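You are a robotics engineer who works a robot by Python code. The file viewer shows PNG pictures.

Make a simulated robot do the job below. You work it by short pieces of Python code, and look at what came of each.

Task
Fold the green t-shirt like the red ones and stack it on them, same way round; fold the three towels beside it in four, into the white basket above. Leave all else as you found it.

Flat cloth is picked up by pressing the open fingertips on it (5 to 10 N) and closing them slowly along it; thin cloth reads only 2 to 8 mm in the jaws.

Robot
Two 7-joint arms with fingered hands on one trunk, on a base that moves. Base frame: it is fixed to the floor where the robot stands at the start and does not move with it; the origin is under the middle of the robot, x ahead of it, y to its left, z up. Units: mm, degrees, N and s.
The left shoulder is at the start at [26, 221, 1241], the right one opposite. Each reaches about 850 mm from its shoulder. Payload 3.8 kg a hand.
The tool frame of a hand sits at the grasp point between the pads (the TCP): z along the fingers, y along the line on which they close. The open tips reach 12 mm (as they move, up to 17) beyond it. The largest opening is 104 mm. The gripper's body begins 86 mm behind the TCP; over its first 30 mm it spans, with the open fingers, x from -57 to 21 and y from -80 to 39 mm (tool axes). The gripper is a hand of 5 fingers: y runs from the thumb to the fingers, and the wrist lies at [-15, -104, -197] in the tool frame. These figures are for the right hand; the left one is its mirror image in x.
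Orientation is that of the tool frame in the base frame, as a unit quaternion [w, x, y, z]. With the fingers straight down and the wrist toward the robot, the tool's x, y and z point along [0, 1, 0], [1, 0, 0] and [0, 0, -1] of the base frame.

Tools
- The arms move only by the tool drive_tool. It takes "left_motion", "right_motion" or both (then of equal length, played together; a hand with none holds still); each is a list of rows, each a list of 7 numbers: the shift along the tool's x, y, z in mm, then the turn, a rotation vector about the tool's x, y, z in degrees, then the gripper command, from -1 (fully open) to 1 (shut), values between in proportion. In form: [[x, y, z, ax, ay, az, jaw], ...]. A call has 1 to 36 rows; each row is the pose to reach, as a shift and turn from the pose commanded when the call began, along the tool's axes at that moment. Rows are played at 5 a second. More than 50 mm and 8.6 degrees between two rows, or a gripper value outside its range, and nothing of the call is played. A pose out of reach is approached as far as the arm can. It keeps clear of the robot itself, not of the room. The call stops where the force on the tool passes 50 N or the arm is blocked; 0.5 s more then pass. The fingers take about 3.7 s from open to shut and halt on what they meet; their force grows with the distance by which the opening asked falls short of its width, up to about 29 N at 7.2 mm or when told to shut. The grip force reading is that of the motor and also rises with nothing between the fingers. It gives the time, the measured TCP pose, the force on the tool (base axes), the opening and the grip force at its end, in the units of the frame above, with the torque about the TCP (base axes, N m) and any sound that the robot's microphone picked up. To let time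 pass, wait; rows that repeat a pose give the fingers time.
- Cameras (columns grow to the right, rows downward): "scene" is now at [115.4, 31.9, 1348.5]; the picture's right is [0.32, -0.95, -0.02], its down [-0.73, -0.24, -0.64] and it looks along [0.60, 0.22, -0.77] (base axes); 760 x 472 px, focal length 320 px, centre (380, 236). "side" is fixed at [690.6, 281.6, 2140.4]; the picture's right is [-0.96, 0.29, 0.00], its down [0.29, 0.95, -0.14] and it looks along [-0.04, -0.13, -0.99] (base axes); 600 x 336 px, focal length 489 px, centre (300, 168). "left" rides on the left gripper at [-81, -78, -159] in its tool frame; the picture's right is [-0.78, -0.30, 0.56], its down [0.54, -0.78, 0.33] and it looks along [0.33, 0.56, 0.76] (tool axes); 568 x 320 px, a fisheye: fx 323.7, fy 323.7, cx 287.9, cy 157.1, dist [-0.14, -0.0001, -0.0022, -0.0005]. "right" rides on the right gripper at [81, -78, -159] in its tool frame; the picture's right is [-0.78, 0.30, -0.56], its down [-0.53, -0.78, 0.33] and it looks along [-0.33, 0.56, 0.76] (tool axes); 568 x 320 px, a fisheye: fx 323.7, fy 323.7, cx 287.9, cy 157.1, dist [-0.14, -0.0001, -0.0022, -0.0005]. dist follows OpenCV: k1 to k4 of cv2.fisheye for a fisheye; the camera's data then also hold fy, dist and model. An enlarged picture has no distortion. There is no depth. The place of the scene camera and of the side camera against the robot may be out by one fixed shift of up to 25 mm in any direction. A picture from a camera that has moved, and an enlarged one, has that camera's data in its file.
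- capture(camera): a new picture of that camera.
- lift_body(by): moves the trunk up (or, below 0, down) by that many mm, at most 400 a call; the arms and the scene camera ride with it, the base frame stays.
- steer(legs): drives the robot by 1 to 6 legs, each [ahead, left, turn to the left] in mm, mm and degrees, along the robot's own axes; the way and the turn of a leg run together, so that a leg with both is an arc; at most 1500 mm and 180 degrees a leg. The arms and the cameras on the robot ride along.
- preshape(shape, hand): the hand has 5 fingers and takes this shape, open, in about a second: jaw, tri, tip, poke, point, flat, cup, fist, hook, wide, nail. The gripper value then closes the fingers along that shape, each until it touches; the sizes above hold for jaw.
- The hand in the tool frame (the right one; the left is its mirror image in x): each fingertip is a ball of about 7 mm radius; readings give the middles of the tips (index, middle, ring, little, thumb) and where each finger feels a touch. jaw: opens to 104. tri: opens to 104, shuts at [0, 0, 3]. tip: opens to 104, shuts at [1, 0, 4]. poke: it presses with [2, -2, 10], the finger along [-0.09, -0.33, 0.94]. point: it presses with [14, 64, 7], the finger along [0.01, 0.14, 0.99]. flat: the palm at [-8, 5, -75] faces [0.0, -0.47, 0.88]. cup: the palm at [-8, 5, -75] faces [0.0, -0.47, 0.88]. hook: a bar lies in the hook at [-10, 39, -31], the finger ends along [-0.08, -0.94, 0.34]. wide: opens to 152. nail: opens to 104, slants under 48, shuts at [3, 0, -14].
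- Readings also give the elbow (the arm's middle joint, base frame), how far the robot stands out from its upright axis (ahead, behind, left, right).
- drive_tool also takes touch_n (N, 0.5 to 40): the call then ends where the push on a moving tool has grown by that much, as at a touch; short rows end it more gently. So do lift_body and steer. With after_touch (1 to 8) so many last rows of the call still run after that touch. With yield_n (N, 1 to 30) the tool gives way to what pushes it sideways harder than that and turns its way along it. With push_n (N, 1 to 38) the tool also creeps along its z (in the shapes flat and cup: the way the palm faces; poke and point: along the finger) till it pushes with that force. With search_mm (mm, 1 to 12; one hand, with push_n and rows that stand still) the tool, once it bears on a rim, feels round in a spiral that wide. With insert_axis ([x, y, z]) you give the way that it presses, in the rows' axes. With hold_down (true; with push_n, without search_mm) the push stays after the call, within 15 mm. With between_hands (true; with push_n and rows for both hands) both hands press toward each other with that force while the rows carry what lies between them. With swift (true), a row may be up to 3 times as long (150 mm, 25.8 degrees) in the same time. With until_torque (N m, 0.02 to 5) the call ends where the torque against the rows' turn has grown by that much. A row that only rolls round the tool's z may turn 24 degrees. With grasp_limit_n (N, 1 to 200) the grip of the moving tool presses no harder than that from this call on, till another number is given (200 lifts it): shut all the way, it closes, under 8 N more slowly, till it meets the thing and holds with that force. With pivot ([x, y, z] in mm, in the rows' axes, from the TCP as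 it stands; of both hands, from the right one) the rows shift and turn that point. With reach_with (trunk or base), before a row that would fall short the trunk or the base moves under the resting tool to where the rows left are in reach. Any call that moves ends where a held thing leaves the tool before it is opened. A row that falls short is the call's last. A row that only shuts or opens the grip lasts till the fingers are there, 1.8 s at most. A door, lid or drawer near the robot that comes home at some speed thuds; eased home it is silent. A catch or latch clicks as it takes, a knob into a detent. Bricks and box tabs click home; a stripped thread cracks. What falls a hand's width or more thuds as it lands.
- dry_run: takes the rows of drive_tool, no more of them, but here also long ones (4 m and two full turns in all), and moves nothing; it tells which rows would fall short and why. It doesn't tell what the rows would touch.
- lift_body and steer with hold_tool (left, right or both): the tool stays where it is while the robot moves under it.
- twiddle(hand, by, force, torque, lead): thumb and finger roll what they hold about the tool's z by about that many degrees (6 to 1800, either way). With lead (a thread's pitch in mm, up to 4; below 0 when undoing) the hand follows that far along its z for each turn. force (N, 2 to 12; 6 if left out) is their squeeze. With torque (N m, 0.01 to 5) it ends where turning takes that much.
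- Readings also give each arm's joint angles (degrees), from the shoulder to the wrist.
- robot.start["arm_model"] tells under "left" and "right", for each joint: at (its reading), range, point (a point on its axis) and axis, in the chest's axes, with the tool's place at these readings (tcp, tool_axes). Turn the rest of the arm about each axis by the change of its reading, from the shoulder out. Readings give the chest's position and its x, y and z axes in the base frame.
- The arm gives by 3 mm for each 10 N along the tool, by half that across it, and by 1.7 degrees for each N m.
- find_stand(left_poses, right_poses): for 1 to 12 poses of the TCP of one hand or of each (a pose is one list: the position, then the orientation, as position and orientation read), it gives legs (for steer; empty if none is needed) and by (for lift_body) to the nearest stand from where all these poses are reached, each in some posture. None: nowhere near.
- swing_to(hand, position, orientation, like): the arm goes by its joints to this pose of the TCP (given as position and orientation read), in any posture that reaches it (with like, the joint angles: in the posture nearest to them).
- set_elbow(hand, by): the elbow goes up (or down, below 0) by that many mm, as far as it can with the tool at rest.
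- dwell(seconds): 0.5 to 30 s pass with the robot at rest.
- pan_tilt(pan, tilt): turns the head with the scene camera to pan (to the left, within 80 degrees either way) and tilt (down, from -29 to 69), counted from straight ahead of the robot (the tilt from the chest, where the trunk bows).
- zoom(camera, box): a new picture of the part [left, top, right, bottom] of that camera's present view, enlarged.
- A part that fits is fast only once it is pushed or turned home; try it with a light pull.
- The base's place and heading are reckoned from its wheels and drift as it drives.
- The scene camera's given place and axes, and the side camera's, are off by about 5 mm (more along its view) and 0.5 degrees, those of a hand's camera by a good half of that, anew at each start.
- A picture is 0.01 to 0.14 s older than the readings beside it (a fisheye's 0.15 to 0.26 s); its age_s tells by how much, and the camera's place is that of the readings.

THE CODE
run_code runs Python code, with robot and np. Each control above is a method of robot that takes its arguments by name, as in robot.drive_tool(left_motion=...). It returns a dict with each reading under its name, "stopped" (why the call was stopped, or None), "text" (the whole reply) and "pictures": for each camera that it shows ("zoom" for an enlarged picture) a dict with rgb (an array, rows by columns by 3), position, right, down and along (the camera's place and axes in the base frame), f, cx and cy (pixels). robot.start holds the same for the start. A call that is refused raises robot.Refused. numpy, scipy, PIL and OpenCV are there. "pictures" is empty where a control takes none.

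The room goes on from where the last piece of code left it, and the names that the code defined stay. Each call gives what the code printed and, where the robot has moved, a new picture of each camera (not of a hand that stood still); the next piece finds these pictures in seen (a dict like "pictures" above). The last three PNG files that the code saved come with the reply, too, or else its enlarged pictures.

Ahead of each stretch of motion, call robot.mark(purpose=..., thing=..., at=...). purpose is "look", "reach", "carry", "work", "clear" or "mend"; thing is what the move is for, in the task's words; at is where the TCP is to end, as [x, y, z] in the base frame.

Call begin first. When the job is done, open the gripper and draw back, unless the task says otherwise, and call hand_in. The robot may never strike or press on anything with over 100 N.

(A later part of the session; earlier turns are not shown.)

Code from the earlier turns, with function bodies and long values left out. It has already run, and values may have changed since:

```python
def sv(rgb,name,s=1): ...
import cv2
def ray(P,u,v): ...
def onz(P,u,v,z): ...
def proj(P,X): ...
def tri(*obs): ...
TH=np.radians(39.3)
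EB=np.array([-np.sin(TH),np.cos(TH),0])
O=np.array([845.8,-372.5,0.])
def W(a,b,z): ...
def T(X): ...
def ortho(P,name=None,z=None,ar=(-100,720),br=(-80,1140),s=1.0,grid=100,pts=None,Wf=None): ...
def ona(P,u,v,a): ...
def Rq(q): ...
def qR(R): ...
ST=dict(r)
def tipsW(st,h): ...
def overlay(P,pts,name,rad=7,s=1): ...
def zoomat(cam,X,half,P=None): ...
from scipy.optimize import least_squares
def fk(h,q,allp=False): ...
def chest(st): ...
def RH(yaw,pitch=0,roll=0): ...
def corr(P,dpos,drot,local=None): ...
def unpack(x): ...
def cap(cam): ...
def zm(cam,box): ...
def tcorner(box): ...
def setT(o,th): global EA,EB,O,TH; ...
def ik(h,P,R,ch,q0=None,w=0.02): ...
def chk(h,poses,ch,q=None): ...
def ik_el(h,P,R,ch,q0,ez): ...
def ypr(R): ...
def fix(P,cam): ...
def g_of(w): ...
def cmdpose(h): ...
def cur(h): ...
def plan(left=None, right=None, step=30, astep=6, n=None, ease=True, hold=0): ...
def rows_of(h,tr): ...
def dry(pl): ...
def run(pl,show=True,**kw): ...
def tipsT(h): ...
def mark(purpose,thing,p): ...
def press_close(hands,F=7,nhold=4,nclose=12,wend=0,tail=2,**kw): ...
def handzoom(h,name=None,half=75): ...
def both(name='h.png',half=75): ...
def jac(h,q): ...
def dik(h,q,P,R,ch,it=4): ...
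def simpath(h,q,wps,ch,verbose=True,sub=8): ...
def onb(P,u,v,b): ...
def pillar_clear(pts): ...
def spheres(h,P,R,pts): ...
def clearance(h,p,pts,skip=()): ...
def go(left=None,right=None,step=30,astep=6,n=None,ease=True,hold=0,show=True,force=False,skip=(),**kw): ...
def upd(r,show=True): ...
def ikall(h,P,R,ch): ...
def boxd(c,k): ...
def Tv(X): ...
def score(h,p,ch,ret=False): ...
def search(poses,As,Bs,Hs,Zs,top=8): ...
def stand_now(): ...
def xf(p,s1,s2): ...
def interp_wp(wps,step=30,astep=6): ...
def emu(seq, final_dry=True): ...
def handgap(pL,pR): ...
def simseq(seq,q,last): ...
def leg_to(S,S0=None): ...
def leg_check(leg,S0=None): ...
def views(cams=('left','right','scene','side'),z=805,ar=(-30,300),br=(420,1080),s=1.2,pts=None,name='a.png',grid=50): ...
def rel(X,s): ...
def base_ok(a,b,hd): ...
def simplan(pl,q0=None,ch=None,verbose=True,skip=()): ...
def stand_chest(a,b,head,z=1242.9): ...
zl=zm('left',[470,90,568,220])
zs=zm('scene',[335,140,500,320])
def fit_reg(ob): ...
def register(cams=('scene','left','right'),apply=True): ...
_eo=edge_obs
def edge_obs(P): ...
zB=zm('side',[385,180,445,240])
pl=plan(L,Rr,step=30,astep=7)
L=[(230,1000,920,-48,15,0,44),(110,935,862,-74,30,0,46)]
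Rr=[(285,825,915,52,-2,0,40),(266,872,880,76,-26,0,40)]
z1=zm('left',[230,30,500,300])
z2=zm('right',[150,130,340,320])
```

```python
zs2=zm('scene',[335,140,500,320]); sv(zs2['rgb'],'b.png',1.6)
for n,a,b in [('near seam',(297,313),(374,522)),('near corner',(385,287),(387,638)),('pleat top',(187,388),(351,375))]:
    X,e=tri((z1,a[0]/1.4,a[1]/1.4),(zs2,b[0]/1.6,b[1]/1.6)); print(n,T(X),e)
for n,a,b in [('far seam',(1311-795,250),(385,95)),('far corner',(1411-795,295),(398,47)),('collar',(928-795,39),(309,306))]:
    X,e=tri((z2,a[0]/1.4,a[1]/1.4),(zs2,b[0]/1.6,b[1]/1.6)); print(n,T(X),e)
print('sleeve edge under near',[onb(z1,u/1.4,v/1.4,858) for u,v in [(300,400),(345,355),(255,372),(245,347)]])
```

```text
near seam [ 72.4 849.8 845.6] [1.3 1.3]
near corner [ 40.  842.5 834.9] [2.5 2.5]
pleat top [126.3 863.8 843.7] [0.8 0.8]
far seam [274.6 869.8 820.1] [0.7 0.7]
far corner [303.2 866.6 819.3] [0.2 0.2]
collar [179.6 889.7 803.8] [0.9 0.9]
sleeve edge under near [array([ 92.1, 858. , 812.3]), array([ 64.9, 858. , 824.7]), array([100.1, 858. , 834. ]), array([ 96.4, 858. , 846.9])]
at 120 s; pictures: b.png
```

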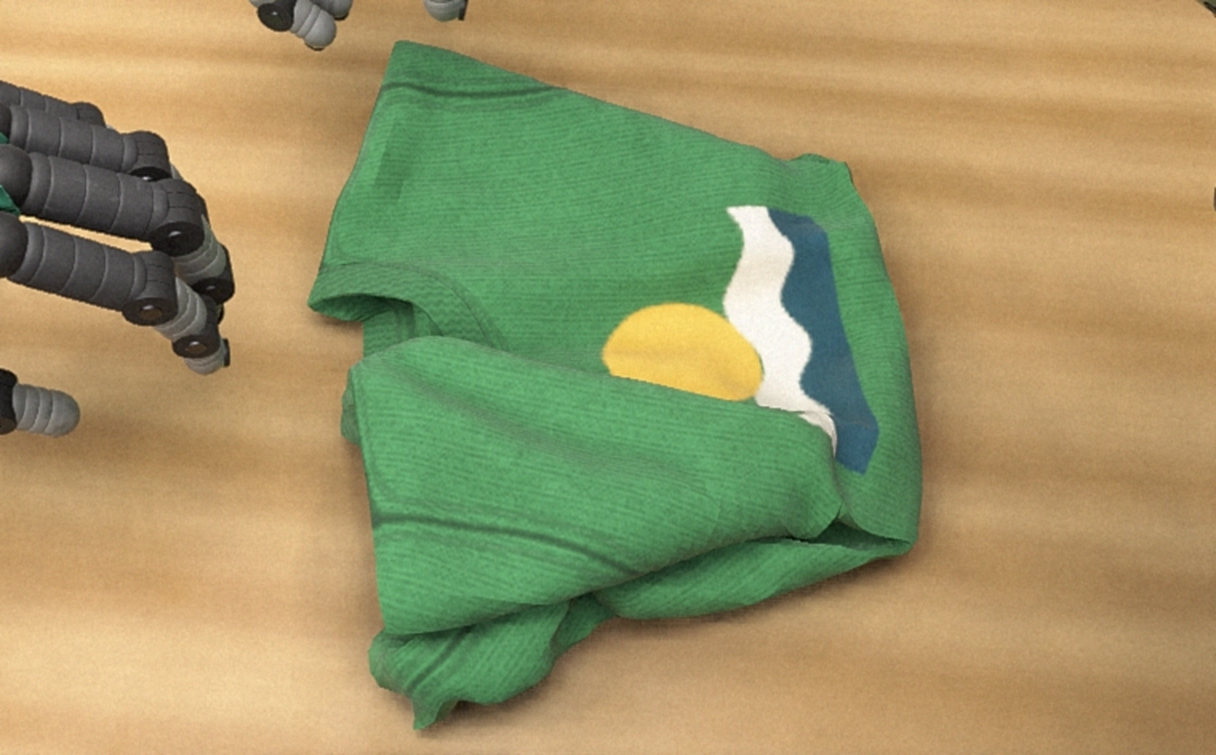

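```python
X,e=tri((zl,175/1.6,445/1.6),(z2,(1311-795)/1.4,250/1.4)); print('far seam',T(X),e)
X,e=tri((zl,50/1.6,400/1.6),(z2,(1411-795)/1.4,295/1.4)); print('far corner',T(X),e)
L=[(93,872,851,-77,40,0,40),(88,836,850,-78,40,0,40)]
Rr=[(268,862,845,80,-23,0,36),(268,858,826,81,-22,0,36)]
r=go(L,Rr,step=16,astep=6)
for h in ('left','right'): print(tipsT(h))
both()
```

```text
far seam [263.  873.1 846.4] [1.6 1.6]
far corner [293.4 868.6 838.1] [0.8 0.8]
sim l err 0 limit margin 22(j4) end q [  0  16  -7 121  85 -74 -65] elb [-255 1092  851] {'table': (48, 'hand3')}
sim r err 0 limit margin 19(j6) end q [ 68   6 -56  67  57 -89 -28] elb [ 62 591 999] {'table': (32, 'hand0')}
sim arms gap 65 ('hand0', 'hand4', 7)
dry: 8 rows; every row is in reach
t 122.1 stopped: None
  l T [ 88.1 836.3 849.5] ypr [-78.2  39.8  -0.3] F [-0.2  0.4  0.3] w 40.5 g 0.1 q [  0  16  -8 121  85 -74 -65] elb [-253 1095  852]
  r T [268.6 857.9 825.9] ypr [ 81.1 -21.9   0.1] F [-0.1 -0.1  0.2] w 36.5 g 0.0 q [ 68   6 -56  67  57 -89 -28] elb [ 61 592 999]
[[ 87.3 812.1 864.7]
 [104.  815.7 863.4]
 [119.6 821.  866.8]
 [133.6 830.4 878.5]
 [ 83.8 854.9 829.2]]
[[265.7 880.5 812.7]
 [283.  877.8 812.6]
 [299.7 877.7 815.4]
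 [315.  881.5 825.7]
 [263.7 833.  832.7]]
at 122 s; pictures: scene, right, left, side, h.png
```

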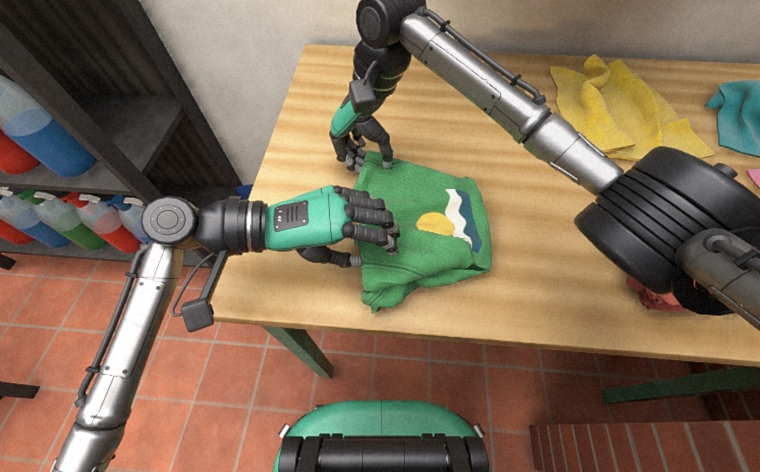

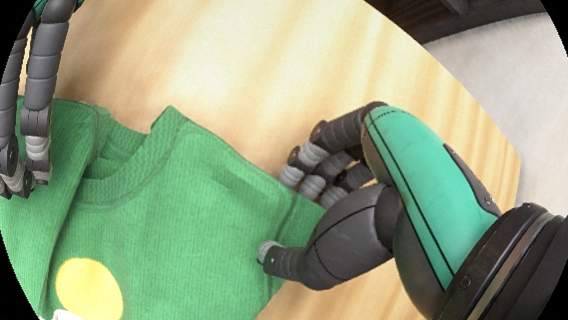

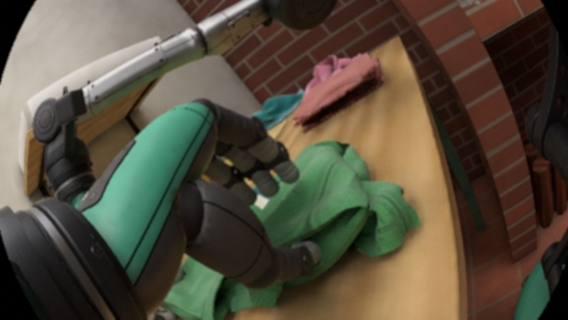

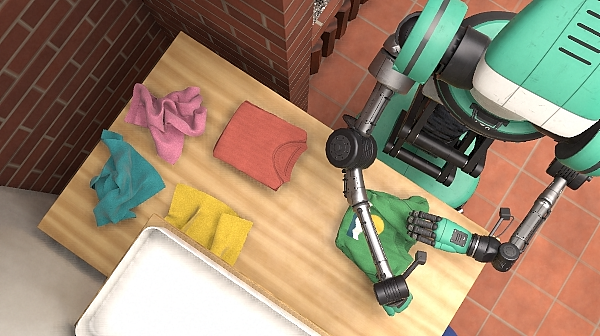

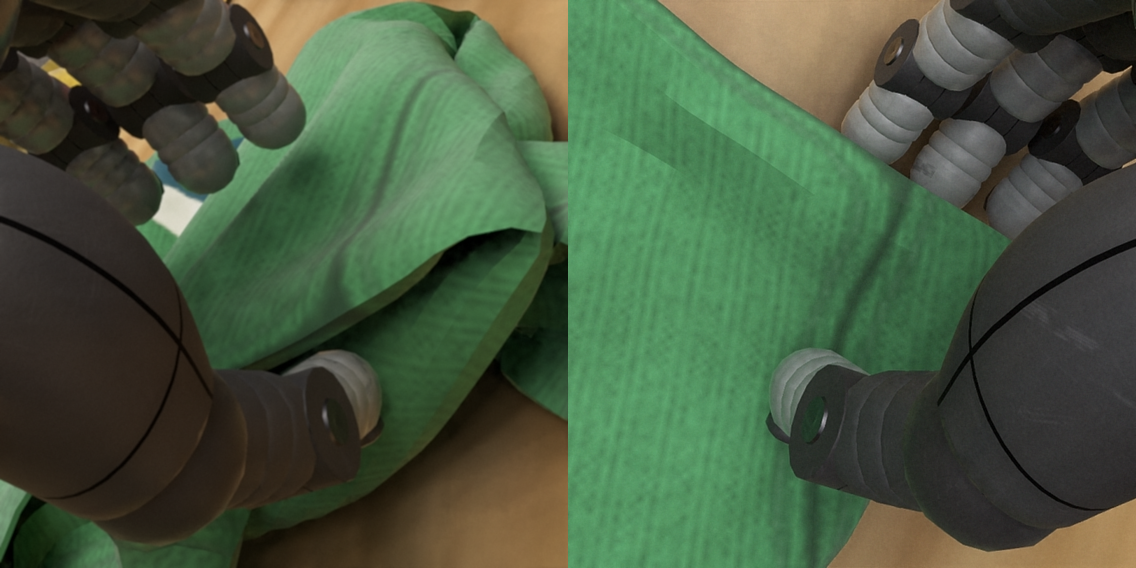

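```python
r=go([(88,836,850,-78,40,0,0)],[(268,857,828,81,-20,0,0)],n=8,ease=False,hold=2)
both('h.png')
```

```text
sim l err 0 limit margin 22(j4) end q [  0  16  -8 121  85 -73 -65] elb [-255 1094  852] {'table': (48, 'hand3')}
sim r err 0 limit margin 26(j6) end q [ 67   7 -55  69  57 -88 -29] elb [ 59 584 995] {'table': (32, 'hand0')}
sim arms gap 66 ('hand0', 'hand4', 0)
dry: 10 rows; every row is in reach
t 124.6 stopped: None
  l T [ 87.6 836.4 849.9] ypr [-78.1  39.9   0.1] F [-0.1  0.2  0.5] w 0.0 g 29.1 q [  0  17  -8 121  85 -74 -65] elb [-254 1095  852]
  r T [267.5 857.4 828. ] ypr [ 81.1 -20.3  -0. ] F [-0.1 -0.2  0.3] w 8.4 g 28.9 q [ 67   7 -55  69  57 -88 -28] elb [ 60 585 996]
at 126 s; pictures: scene, right, left, side, h.png
```

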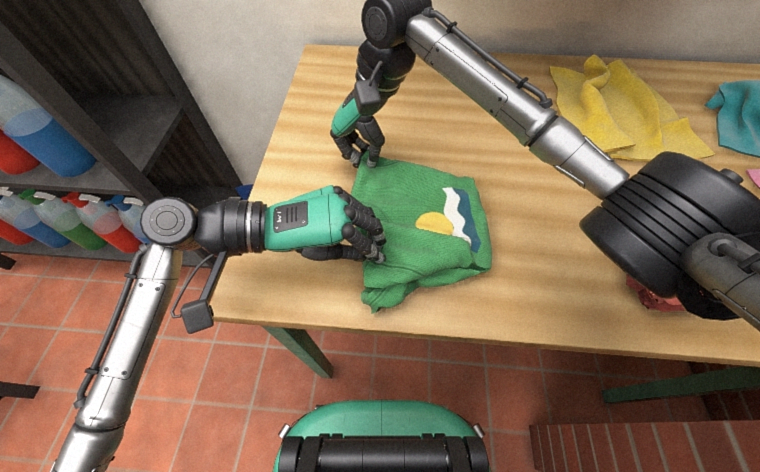

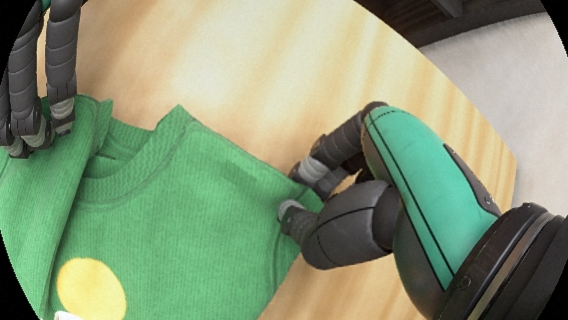

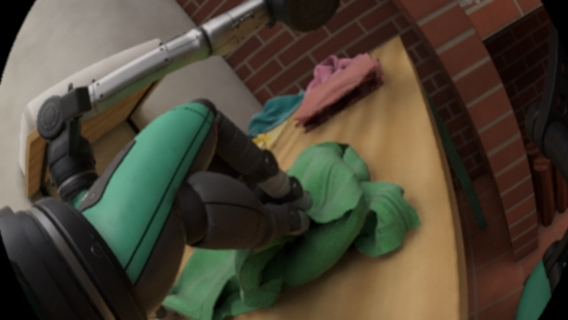

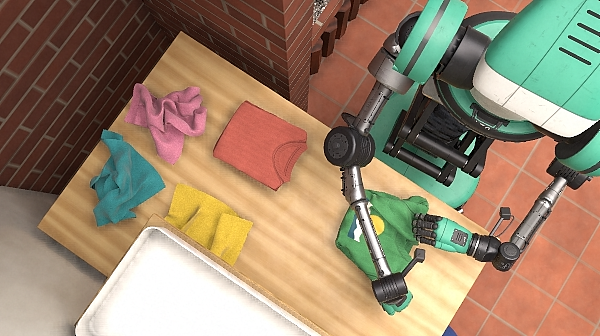

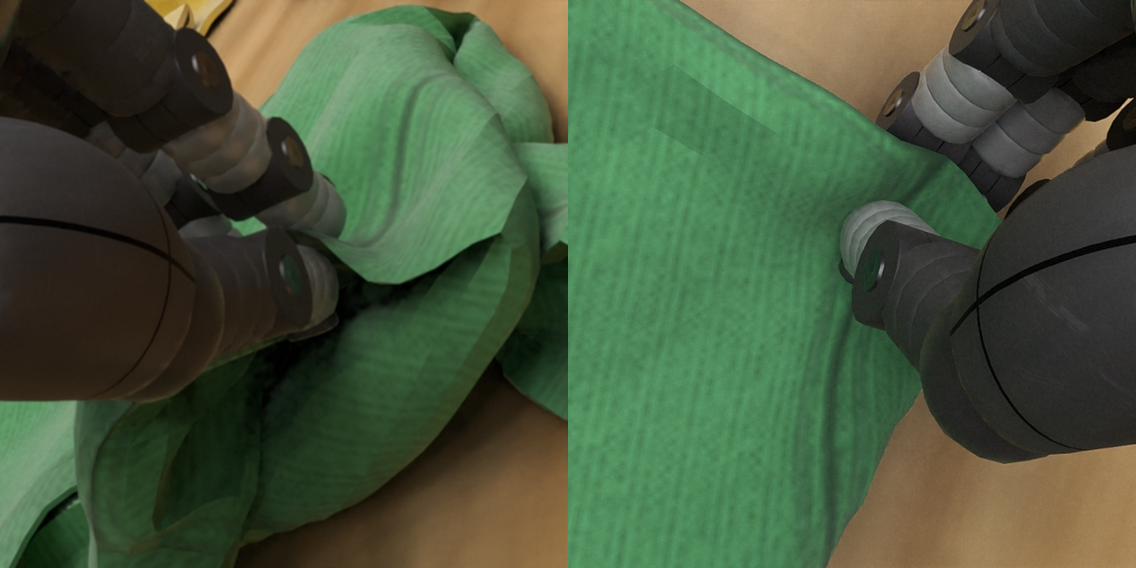

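```python
mark('mend','green t-shirt',(80,930,1060))
L=[(86,846,895,-76,40,0),(80,885,975,-70,44,0),(80,930,1060,-66,48,0)]
Rr=[(280,862,885,78,-8,0),(318,890,975,72,14,0),(330,930,1060,68,32,0)]
r=go(L,Rr,step=22,astep=6)
z=zm('scene',[150,0,560,330]); sv(z['rgb'],'a.png',1.4)
```

```text
sim l err 0 limit margin 3(j4) end q [ 10  22  18 140  98 -77 -33] elb [-212 1135  867] {'table': (56, 'hand3')}
sim r err 0 limit margin 27(j6) end q [ 65   8 -31  84  65 -63 -22] elb [ 58 571 992] {'shelf': (56, 'hand1'), 'table': (47, 'hand0')}
sim arms gap 68 ('hand0', 'hand4', 0)
dry: 14 rows; every row is in reach
t 129.3 stopped: None
  l T [  78.8  929.9 1060.2] ypr [-65.6  48.1  -0.2] F [0.3 0.3 0.1] w 0.0 g 28.7 q [ 10  21  18 141  98 -78 -32] elb [-213 1133  866]
  r T [ 330.   928.9 1060.1] ypr [67.5 32.2 -0.1] F [-0.4 -0.3 -0.2] w 1.6 g 28.6 q [ 66  11 -35  84  68 -60 -20] elb [  60  557 1000]
at 130 s; pictures: scene, right, left, side, a.png
```

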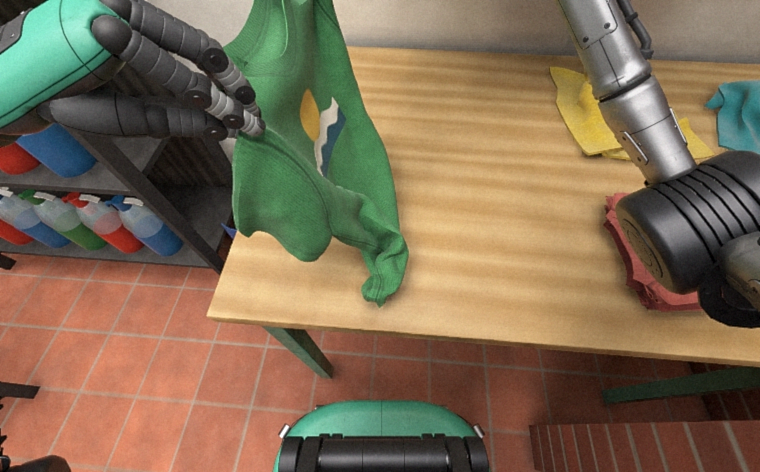

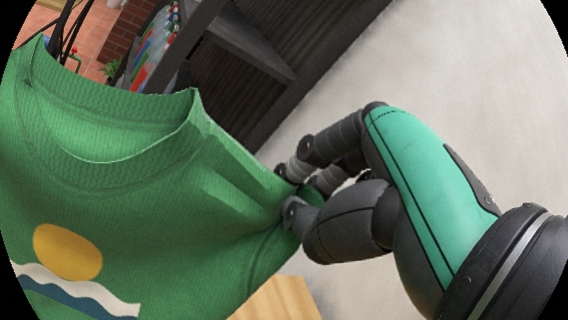

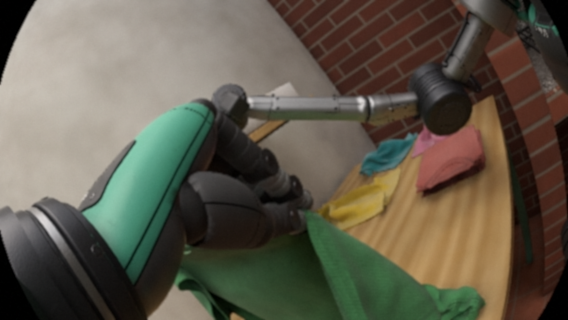

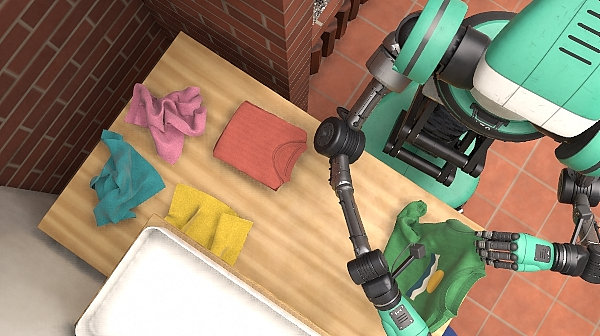

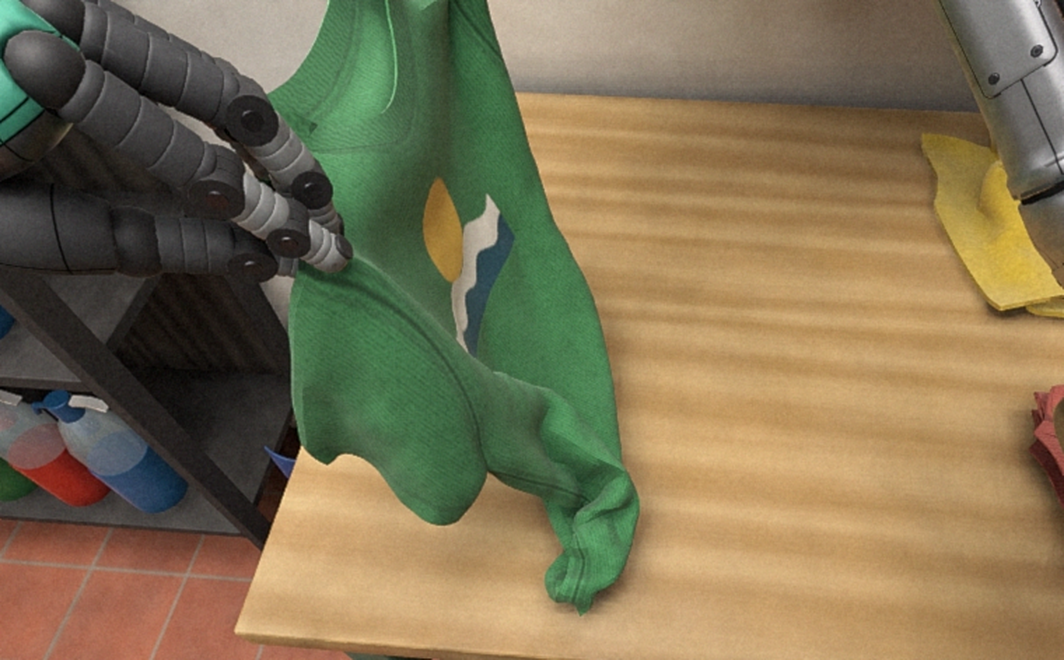

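```python
mark('mend','green t-shirt',(95,1005,1245))
L=[(88,975,1160,-62,54,0),(95,1005,1245,-58,58,0)]
Rr=[(340,975,1160,66,46,0),(349,1005,1245,64,56,0)]
r=go(L,Rr,step=24,astep=6)
z=zm('scene',[100,0,480,330]); sv(z['rgb'],'a.png',1.4)
z=zm('side',[380,200,560,336]); sv(z['rgb'],'b.png',1.6)
```

```text
sim l err 0 limit margin 3(j4) end q [ 39  34  26 130 106 -74 -10] elb [-109 1203  947] {}
sim r err 0 limit margin 20(j2) end q [ 79  -2 -30  74  64 -44 -18] elb [  80  627 1058] {'shelf': (65, 'hand1')}
dry: 10 rows; every row is in reach
t 132.7 stopped: None
  l T [  95.2 1005.3 1244.8] ypr [-58.2  58.1   0.1] F [0.4 0.6 0.2] w 0.0 g 29.3 q [ 39  34  26 130 106 -74 -10] elb [-109 1204  947]
  r T [ 349.4 1005.  1245.1] ypr [64.2 55.8  0.1] F [-0.8 -0.1 -0.7] w 1.6 g 29.6 q [ 83   4 -39  73  71 -38 -14] elb [  87  600 1077]
at 134 s; pictures: scene, right, left, side, a.png, b.png
```

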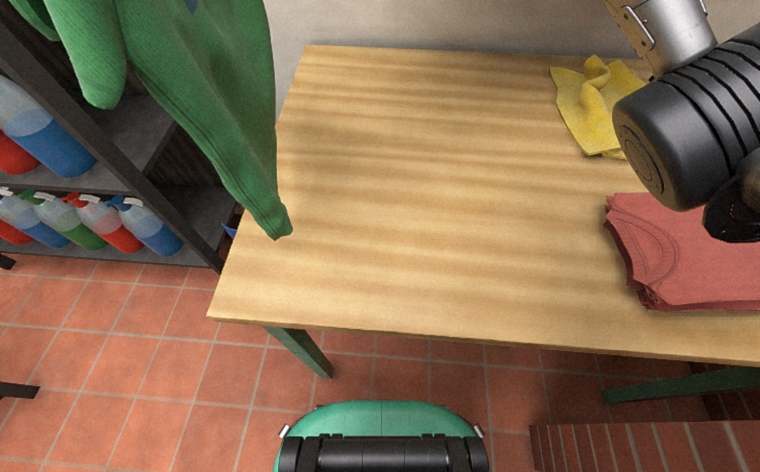

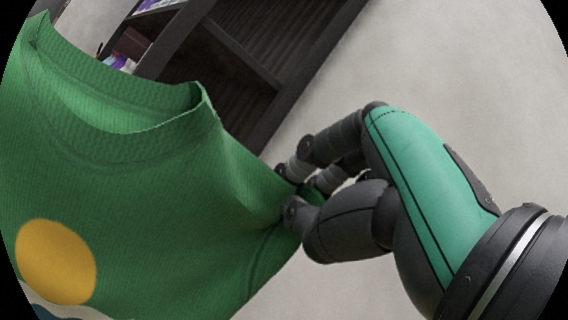

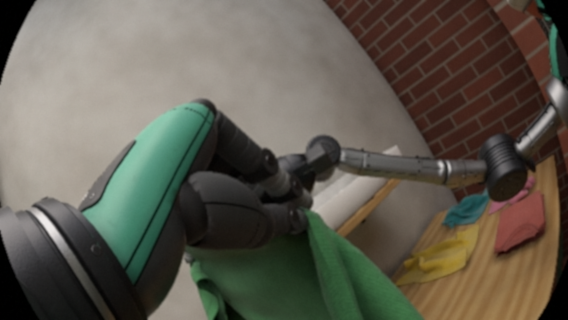

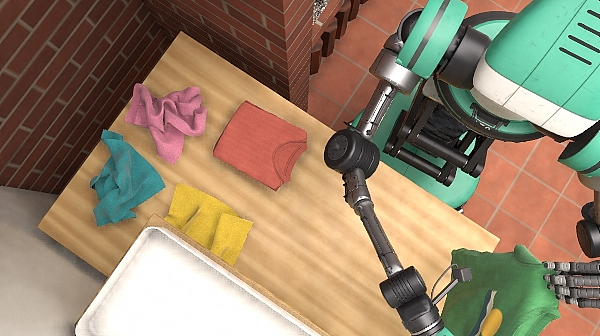

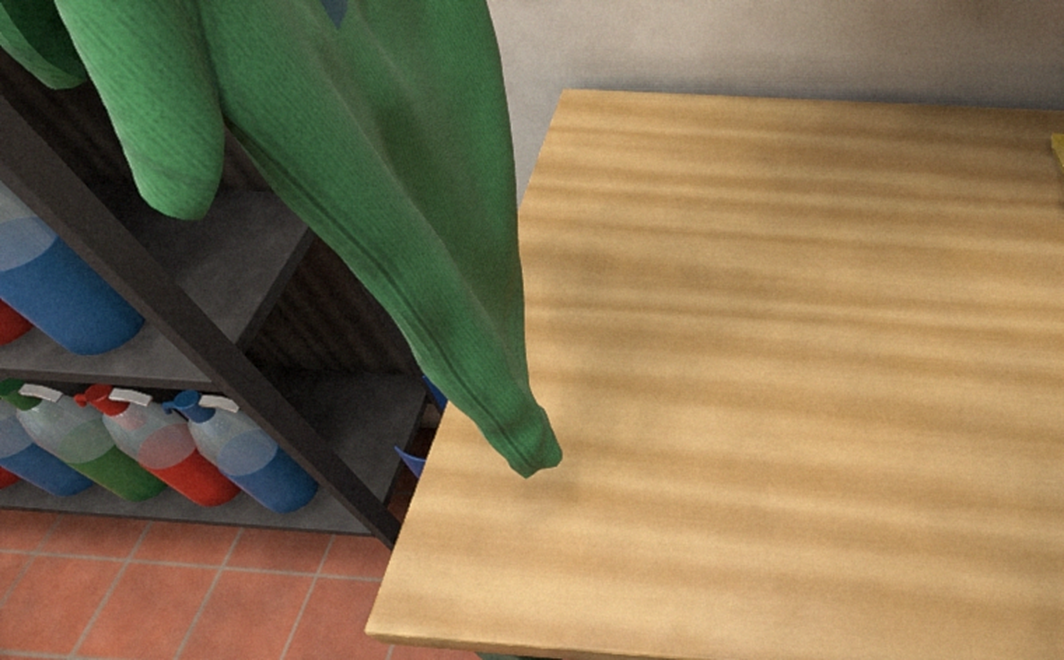

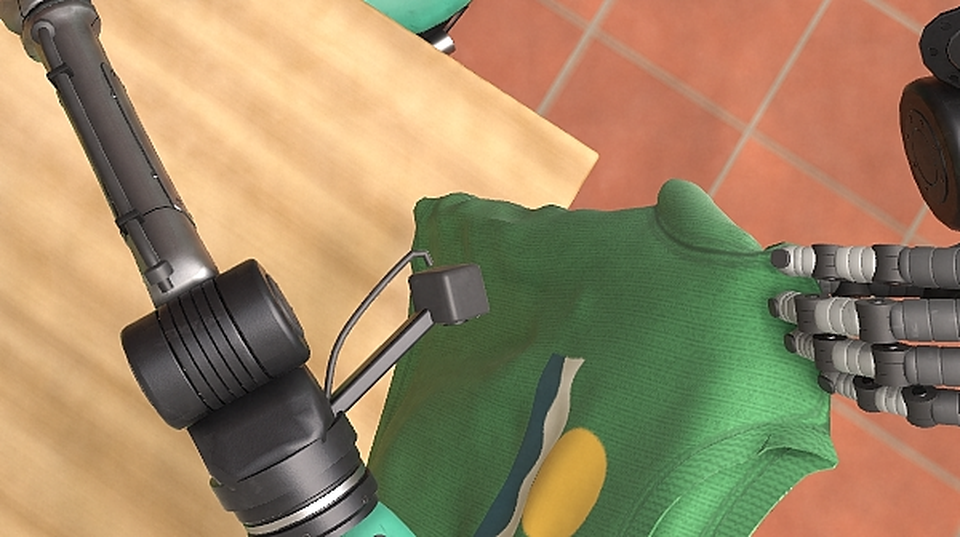

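```python
mark('mend','green t-shirt',(128,592,828))
L=[(90,1020,1222,-58,54,0),(96,915,1122,-62,38,0),(104,805,1018,-66,20,0),(116,695,916,-68,4,0),(128,592,828,-70,-10,0)]
Rr=[(345,1020,1222,64,55,0),(351,915,1122,66,50,0),(359,805,1018,68,44,0),(371,695,916,68,36,0),(383,592,830,68,28,0)]
pl=plan(L,Rr,step=24,astep=6); ok,_=simplan(pl); ok&=dry(pl); print(ok)
```

```text
sim l err 0 limit margin 4(j4) end q [ 61 -10 -69  81  45 -79   2] elb [ -1 960 968] {'table': (43, 'hand0'), 'red': (34, 'hand0')}
sim r err 0 limit margin 26(j2) end q [ 52  36 -25  54 106 -70 -80] elb [ -1 431 975] {'pillar': (45, 'upper'), 'shelf': (17, 'hand0'), 'basket': (34, 'hand0'), 'table': (45, 'hand3'), 'red': (67, 'upper')}
dry: 27 rows; every row is in reach
True
at 135 s; pictures: scene, side
```

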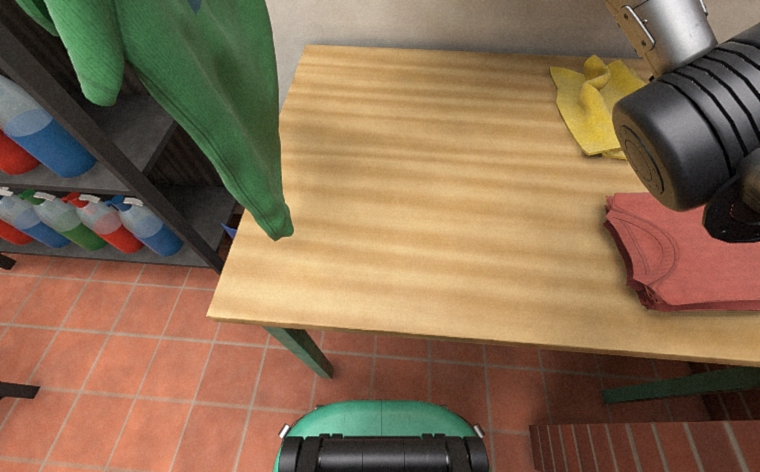

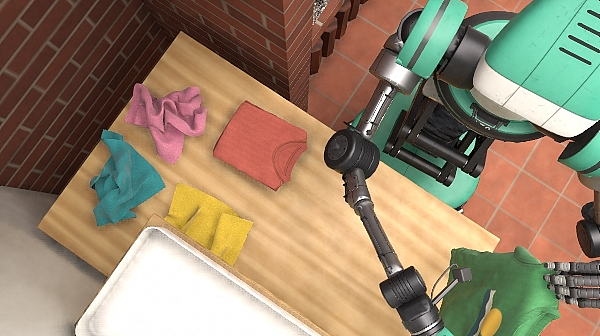

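```python
L=[(84,1020,1222,-58,54,0),(84,915,1122,-62,38,0),(89,805,1018,-66,20,0),(106,695,916,-68,4,0),(126,594,828,-70,-10,0)]
Rr=[(339,1020,1222,64,55,0),(339,915,1122,66,50,0),(344,805,1018,68,44,0),(361,695,916,68,36,0),(381,594,830,68,28,0)]
r=go(L,Rr,step=24,astep=6)
ortho(cap('scene'),'a.png',z=804,ar=(-60,560),br=(500,1080),s=1.6,grid=50);
ortho(zm('side',[260,130,520,336]),'b.png',z=804,ar=(-60,560),br=(500,1080),s=1.6,grid=50);
```

```text
sim l err 2 limit margin 2(j4) end q [ 60  -9 -69  82  45 -80   2] elb [ -2 962 966] {'table': (43, 'hand0'), 'red': (36, 'hand0')}
sim r err 0 limit margin 26(j2) end q [ 51  36 -25  55 106 -69 -79] elb [ -3 429 974] {'pillar': (38, 'upper'), 'shelf': (32, 'hand0'), 'basket': (48, 'hand0'), 'table': (45, 'hand3'), 'red': (67, 'upper')}
dry: 28 rows; every row is in reach
t 142.1 stopped: None
  l T [126.5 593.9 827.7] ypr [-69.8  -9.8   0. ] F [ 0.1 -0.1  0.6] w 0.0 g 29.0 q [ 67  -7 -75  82  52 -75   7] elb [ 16 974 989]
  r T [382.8 595.7 828.5] ypr [68.2 28.1 -0.1] F [-0.4  0.3 -0.2] w 1.6 g 29.6 q [ 52  36 -27  54 107 -69 -80] elb [ -1 429 976]
at 142 s; pictures: scene, right, left, side, a.png, b.png
```

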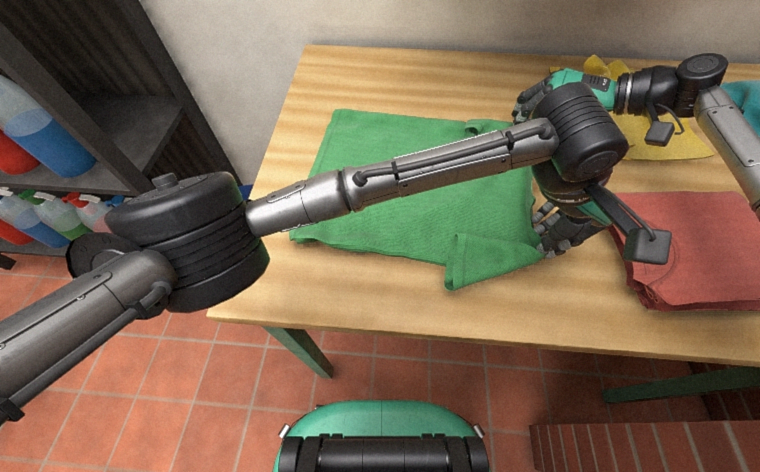

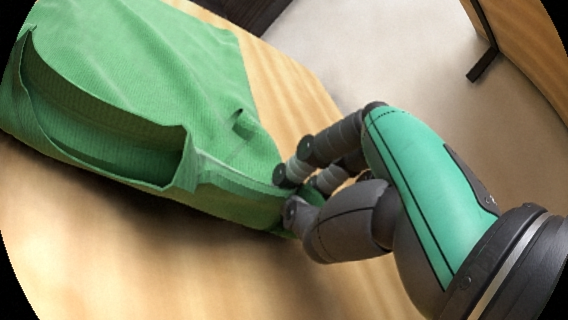

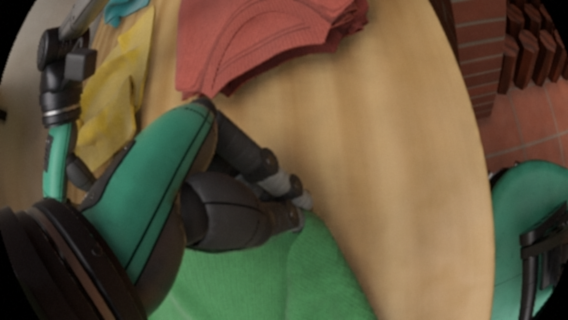

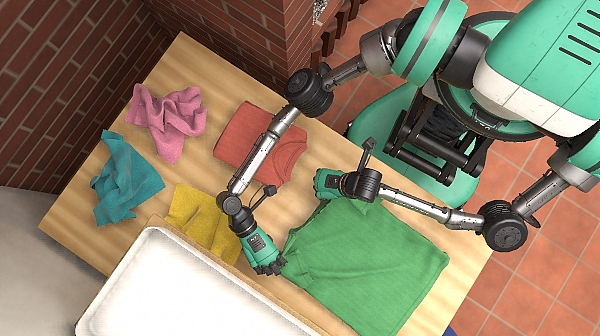

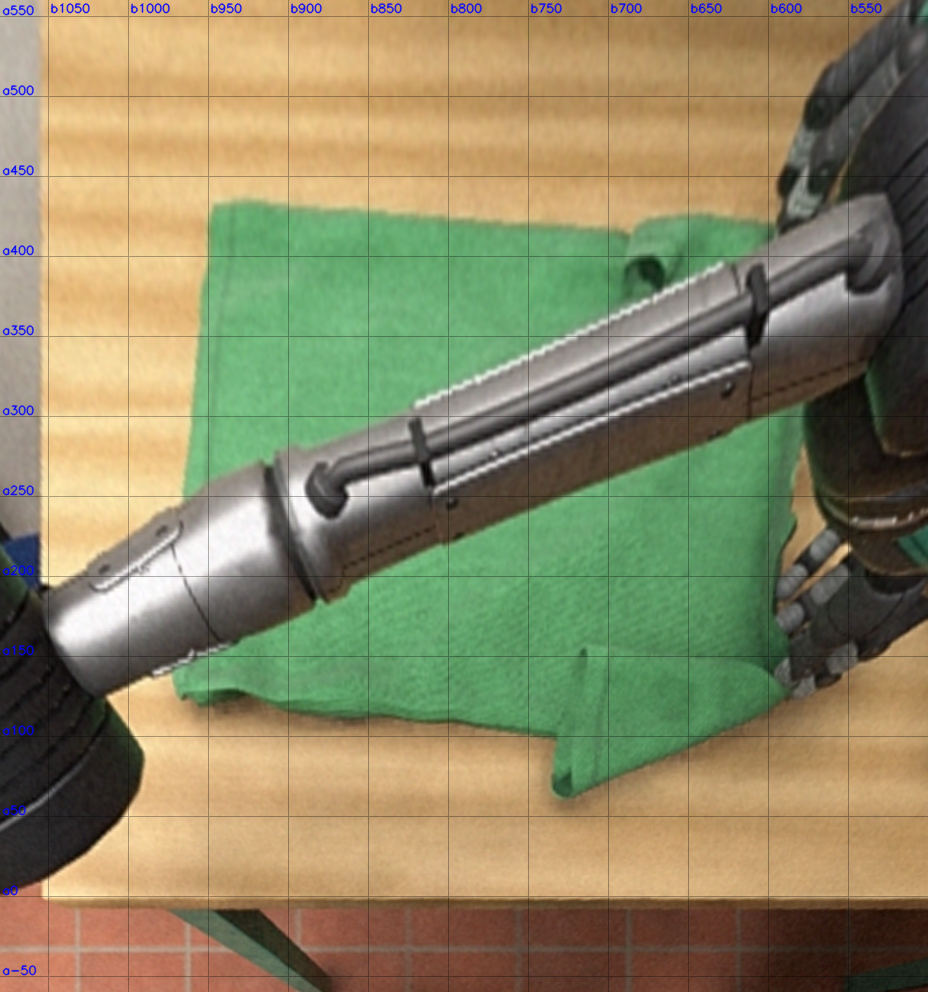

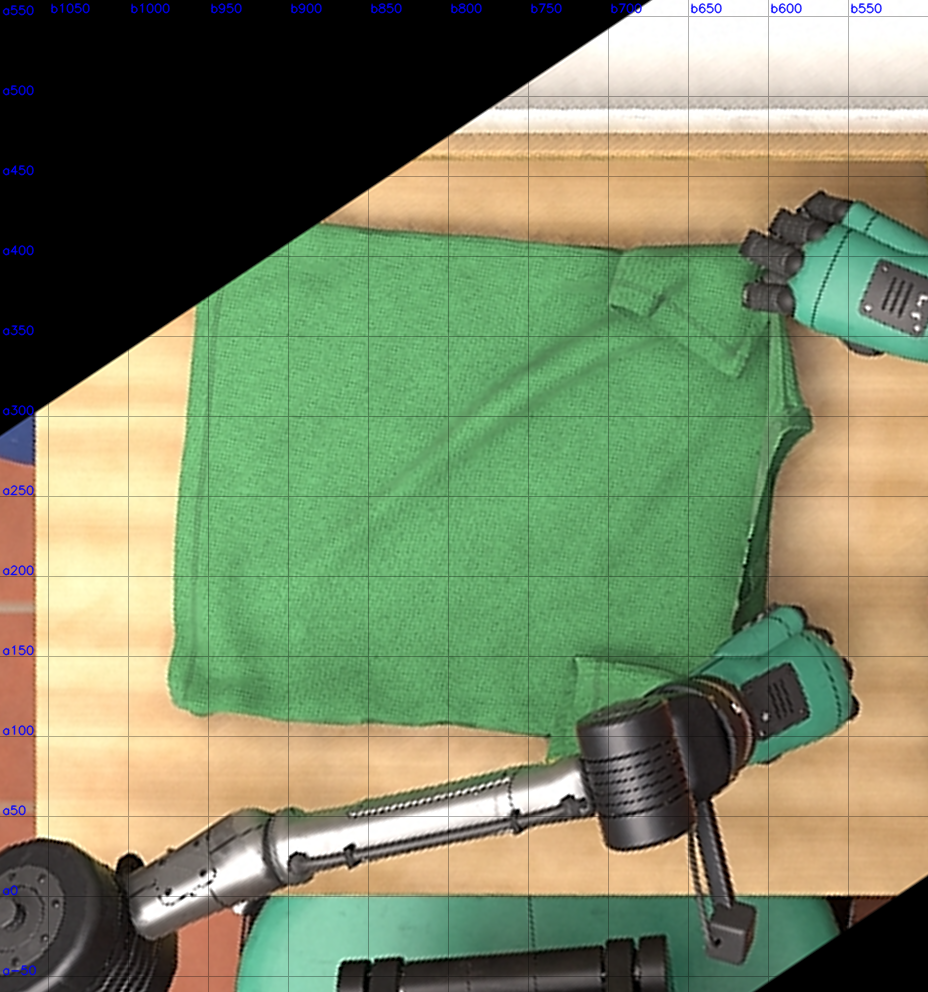

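```python
mark('clear','green t-shirt',(110,600,920))
r=go([(127,586,824,-70,-20,0,0),(127,580,827,-70,-20,0,30)],[(382,587,824,68,36,0,0),(382,581,832,68,36,0,30)],n=7,ease=False,show=False)
r=go([(126,562,862,-68,-14,0,36),(100,640,925,-50,0,0,40),(80,900,930,-15,5,0,40)],[(380,556,866,66,32,0,36),(345,540,915,45,18,0,40),(260,540,930,15,5,0,40)],step=36,astep=7)
ortho(cap('scene'),'a.png',z=804,ar=(-60,560),br=(500,1080),s=1.6,grid=50);
ortho(zm('side',[260,130,520,336]),'b.png',z=804,ar=(-60,560),br=(500,1080),s=1.6,grid=50);
z=zm('scene',[270,90,590,310]); sv(z['rgb'],'c.png',1.6)
```

```text
sim l err 0 limit margin 5(j2) end q [ 71 -18 -76  67  55 -81   4] elb [  15  921 1016] {'table': (32, 'hand0'), 'red': (13, 'hand0')}
sim r err 0 limit margin 43(j6) end q [ 51  35 -22  49 113 -72 -88] elb [ -3 432 970] {'pillar': (50, 'upper'), 'table': (28, 'hand3'), 'red': (52, 'hand4')}
sim arms gap 61 ('hand0', 'hand4', 5)
dry: 7 rows; every row is in reach
sim l err 33 limit margin 6(j4) end q [ 94  52 -85 138  59 -80  67] elb [ -50 1244 1119] {'table': (53, 'hand0'), 'red': (24, 'hand0')}
sim r err 0 limit margin 22(j4) end q [ 39  78 -29 121  62 -59  31] elb [-117  299 1084] {'pillar': (-68, 'upper'), 'table': (54, 'hand3')}
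sim arms gap 63 ('hand0', 'hand4', 0)
Traceback (most recent call last):
  File "code80", line 4, in <module>
    r=go([(126,562,862,-68,-14,0,36),(100,640,925,-50,0,0,40),(80,900,930,-15,5,0,40)],[(380,556,866,66,32,0,36),(345,540,915,45,18,0,40),(260,540,930,15,5,0,40)],step=36,astep=7)
  File "code32", line 41, in go
    if not ok and not force: raise RuntimeError('too near the room')
                             ^^^^^^^^^^^^^^^^^^^^^^^^^^^^^^^^^^^^^^^
RuntimeError: too near the room
at 144 s; pictures: scene, right, left, side
```

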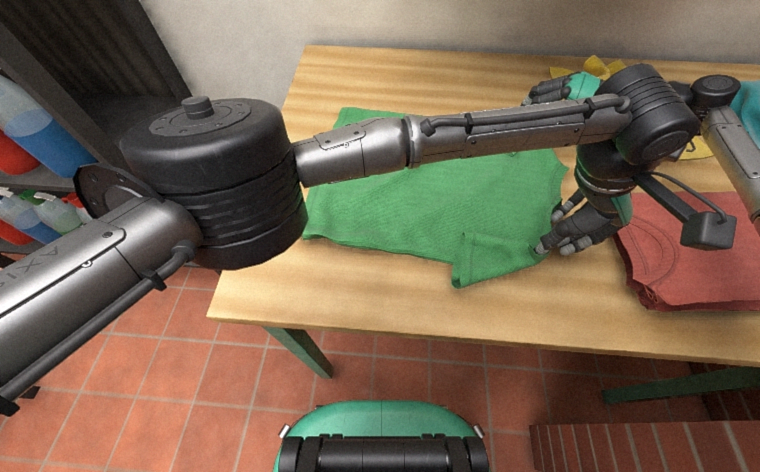

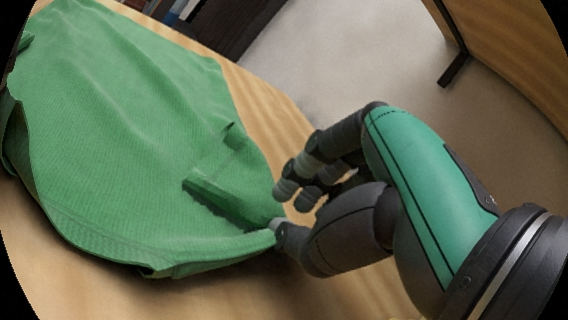

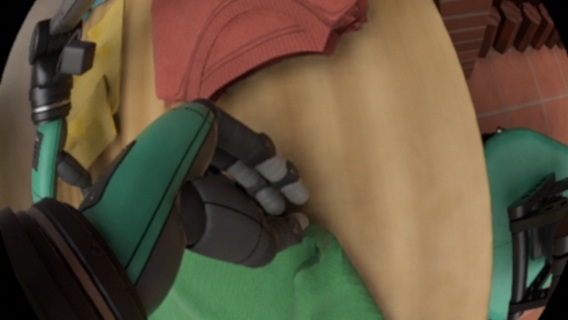

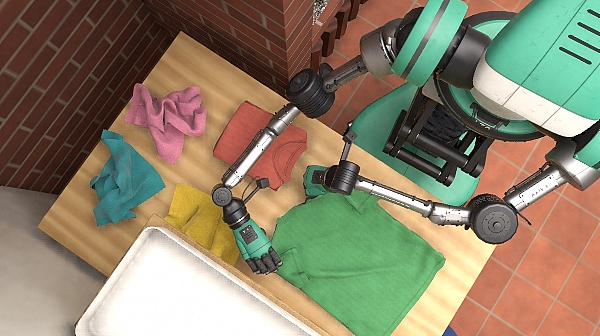

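```python
print(ST['left_width'],ST['right_width'],T(ST['right_elbow']),T(ST['left_elbow']))
r=go([(127,579,828,-70,-20,0,32)],[(382,579,833,68,36,0,32)],n=2,ease=False,show=False)
L=[(126,568,862,-68,-14,0,36),(130,620,925,-55,0,0,40),(170,800,935,-35,5,0,40)]
Rr=[(381,560,860,66,32,0,36),(375,565,895,52,22,0,40),(350,600,915,35,12,0,40)]
pl=plan(L,Rr,step=34,astep=7); ok,_=simplan(pl); ok&=dry(pl); print(ok)
if ok:
    r=run(pl)
    ortho(cap('scene'),'a.png',z=804,ar=(-60,560),br=(500,1080),s=1.6,grid=50);
    ortho(zm('side',[260,130,520,336]),'b.png',z=804,ar=(-60,560),br=(500,1080),s=1.6,grid=50);
```

```text
18.1 22.4 [ -3.  432.6 971. ] [  30.8  925.8 1050.3]
sim l err 0 limit margin 6(j2) end q [ 80 -17 -85  66  67 -75   7] elb [  30  927 1050] {'table': (35, 'hand0'), 'red': (13, 'hand0')}
sim r err 0 limit margin 42(j6) end q [ 51  35 -21  48 113 -72 -88] elb [ -3 432 972] {'pillar': (50, 'upper'), 'table': (37, 'hand3'), 'red': (60, 'hand4')}
sim arms gap 60 ('hand4', 'upper', 0)
dry: 2 rows; every row is in reach
sim l err 0 limit margin 7(j2) end q [ 78  37 -72 124  50 -72  45] elb [ -13 1191 1055] {'table': (54, 'hand0'), 'red': (26, 'hand0')}
sim r err 0 limit margin 43(j6) end q [ 51  56 -37  99  69 -55  -3] elb [ -44  355 1021] {'pillar': (-37, 'upper'), 'table': (53, 'hand3')}
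sim arms gap 56 ('hand0', 'hand4', 2)
dry: 11 rows; every row is in reach
False
at 146 s; pictures: scene, right, side
```

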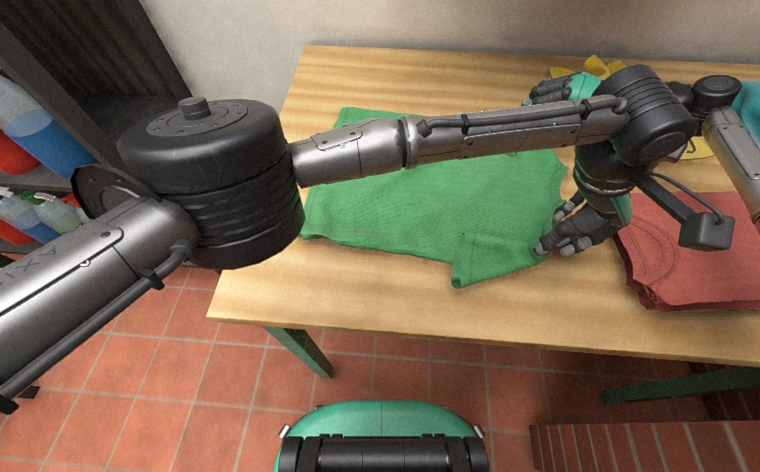

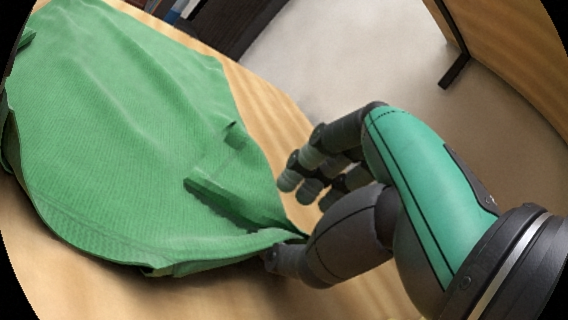

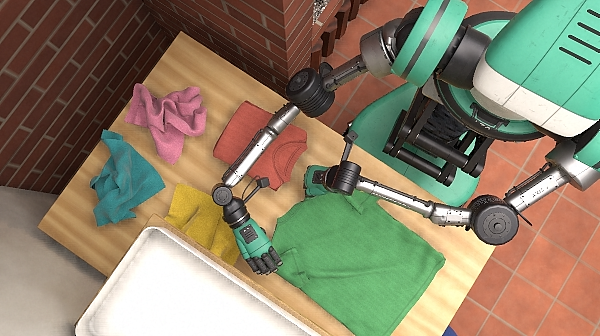

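```python
def with_elbow(h,dz):
    return ik_el(h,np.array(ST[h+'_position']),Rq(ST[h+'_orientation']),chest(ST),ST[h+'_joint angles'],ST[h+'_elbow'][2]+dz)
L=[(126,566,862,-68,-14,0,36),(130,620,925,-55,0,0,40),(170,850,935,-35,5,0,40)]
Rr=[(381,548,845,66,32,0,36),(385,548,890,52,18,0,40),(385,580,915,35,5,0,40)]
pl=plan(L,Rr,step=34,astep=7)
for dz in (-20,-35,-50):
    q,e,pts=with_elbow('right',dz); print(dz,e,T(pts[3])); simplan(pl,q0={'right':q,'left':with_elbow('left',-60)[0]})
```

```text
-20 2.2737367544323206e-13 [  0.4 466.7 949.9]
sim l err 0 limit margin 2(j2) end q [ 45  29 -38 128  41 -88  21] elb [ -72 1158  936] {'table': (53, 'hand0'), 'red': (25, 'hand0')}
sim r err 0 limit margin 33(j6) end q [ 51  34 -16  84  54 -78 -18] elb [ -1 436 971] {'pillar': (38, 'upper'), 'shelf': (56, 'hand1'), 'table': (43, 'hand3'), 'red': (60, 'upper')}
sim arms gap 46 ('hand1', 'fore', 0)
-35 0.03300470800402333 [ 10.2 500.6 943.9]
sim l err 0 limit margin 2(j2) end q [ 45  29 -38 128  41 -88  21] elb [ -72 1158  936] {'table': (53, 'hand0'), 'red': (25, 'hand0')}
sim r err 0 limit margin 25(j6) end q [ 49  18   2  84  37 -88 -28] elb [  8 504 940] {'shelf': (56, 'hand1'), 'table': (43, 'hand3'), 'red': (43, 'upper')}
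sim arms gap 21 ('hand1', 'fore', 0)
-50 0.08720404233273746 [ 10.1 500.6 943.8]
sim l err 0 limit margin 2(j2) end q [ 45  29 -38 128  41 -88  21] elb [ -72 1158  936] {'table': (53, 'hand0'), 'red': (25, 'hand0')}
sim r err 0 limit margin 25(j6) end q [ 49  18   2  84  37 -88 -28] elb [  8 504 940] {'shelf': (56, 'hand1'), 'table': (43, 'hand3'), 'red': (43, 'upper')}
sim arms gap 21 ('hand1', 'fore', 0)
at 146 s; pictures: none, as the robot has not moved
```

```python
upd(robot.set_elbow(hand='right',by=-26))
pl=plan(L,Rr,step=34,astep=7); ok,_=simplan(pl); ok&=dry(pl); print(ok)
if ok:
    r=run(pl)
    ortho(cap('scene'),'a.png',z=804,ar=(-60,560),br=(500,1080),s=1.6,grid=50);
    ortho(zm('side',[260,130,520,336]),'b.png',z=804,ar=(-60,560),br=(500,1080),s=1.6,grid=50);
```

```text
t 147.0 stopped: None
  l T [126.8 580.1 827.4] ypr [-70.3 -19.8   0.1] F [-0.2  0.1  0. ] w 31.3 g 0.1 q [ 80 -16 -85  67  67 -75   8] elb [  31  929 1049]
  r T [381.8 579.4 831.9] ypr [67.9 36.  -0.2] F [ 0.2  0.1 -0.1] w 31.3 g 0.0 q [ 48  26   0  49  92 -80 -86] elb [  0 466 950]
sim l err 0 limit margin 7(j2) end q [ 77  48 -70 128  54 -68  40] elb [ -47 1230 1062] {'table': (53, 'hand0'), 'red': (25, 'hand0')}
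sim r err 0 limit margin 33(j6) end q [ 51  35 -17  84  55 -77 -17] elb [ -1 433 972] {'pillar': (36, 'upper'), 'shelf': (56, 'hand1'), 'table': (43, 'hand3'), 'red': (60, 'upper')}
sim arms gap 46 ('hand1', 'fore', 0)
dry: 13 rows; every row is in reach
True
t 150.0 stopped: None
  l T [169.  849.5 935.3] ypr [-34.5   5.   -0.3] F [-0.2  0.1  0.1] w 39.2 g 0.1 q [ 89  50 -82 128  57 -62  45] elb [ -42 1237 1103]
  r T [384.7 580.4 915.8] ypr [35.   5.1  0.2] F [-0.1  0.2 -0.1] w 38.3 g 0.1 q [ 51  33 -15  84  54 -78 -18] elb [  0 439 968]
at 150 s; pictures: scene, right, left, side, a.png, b.png
```

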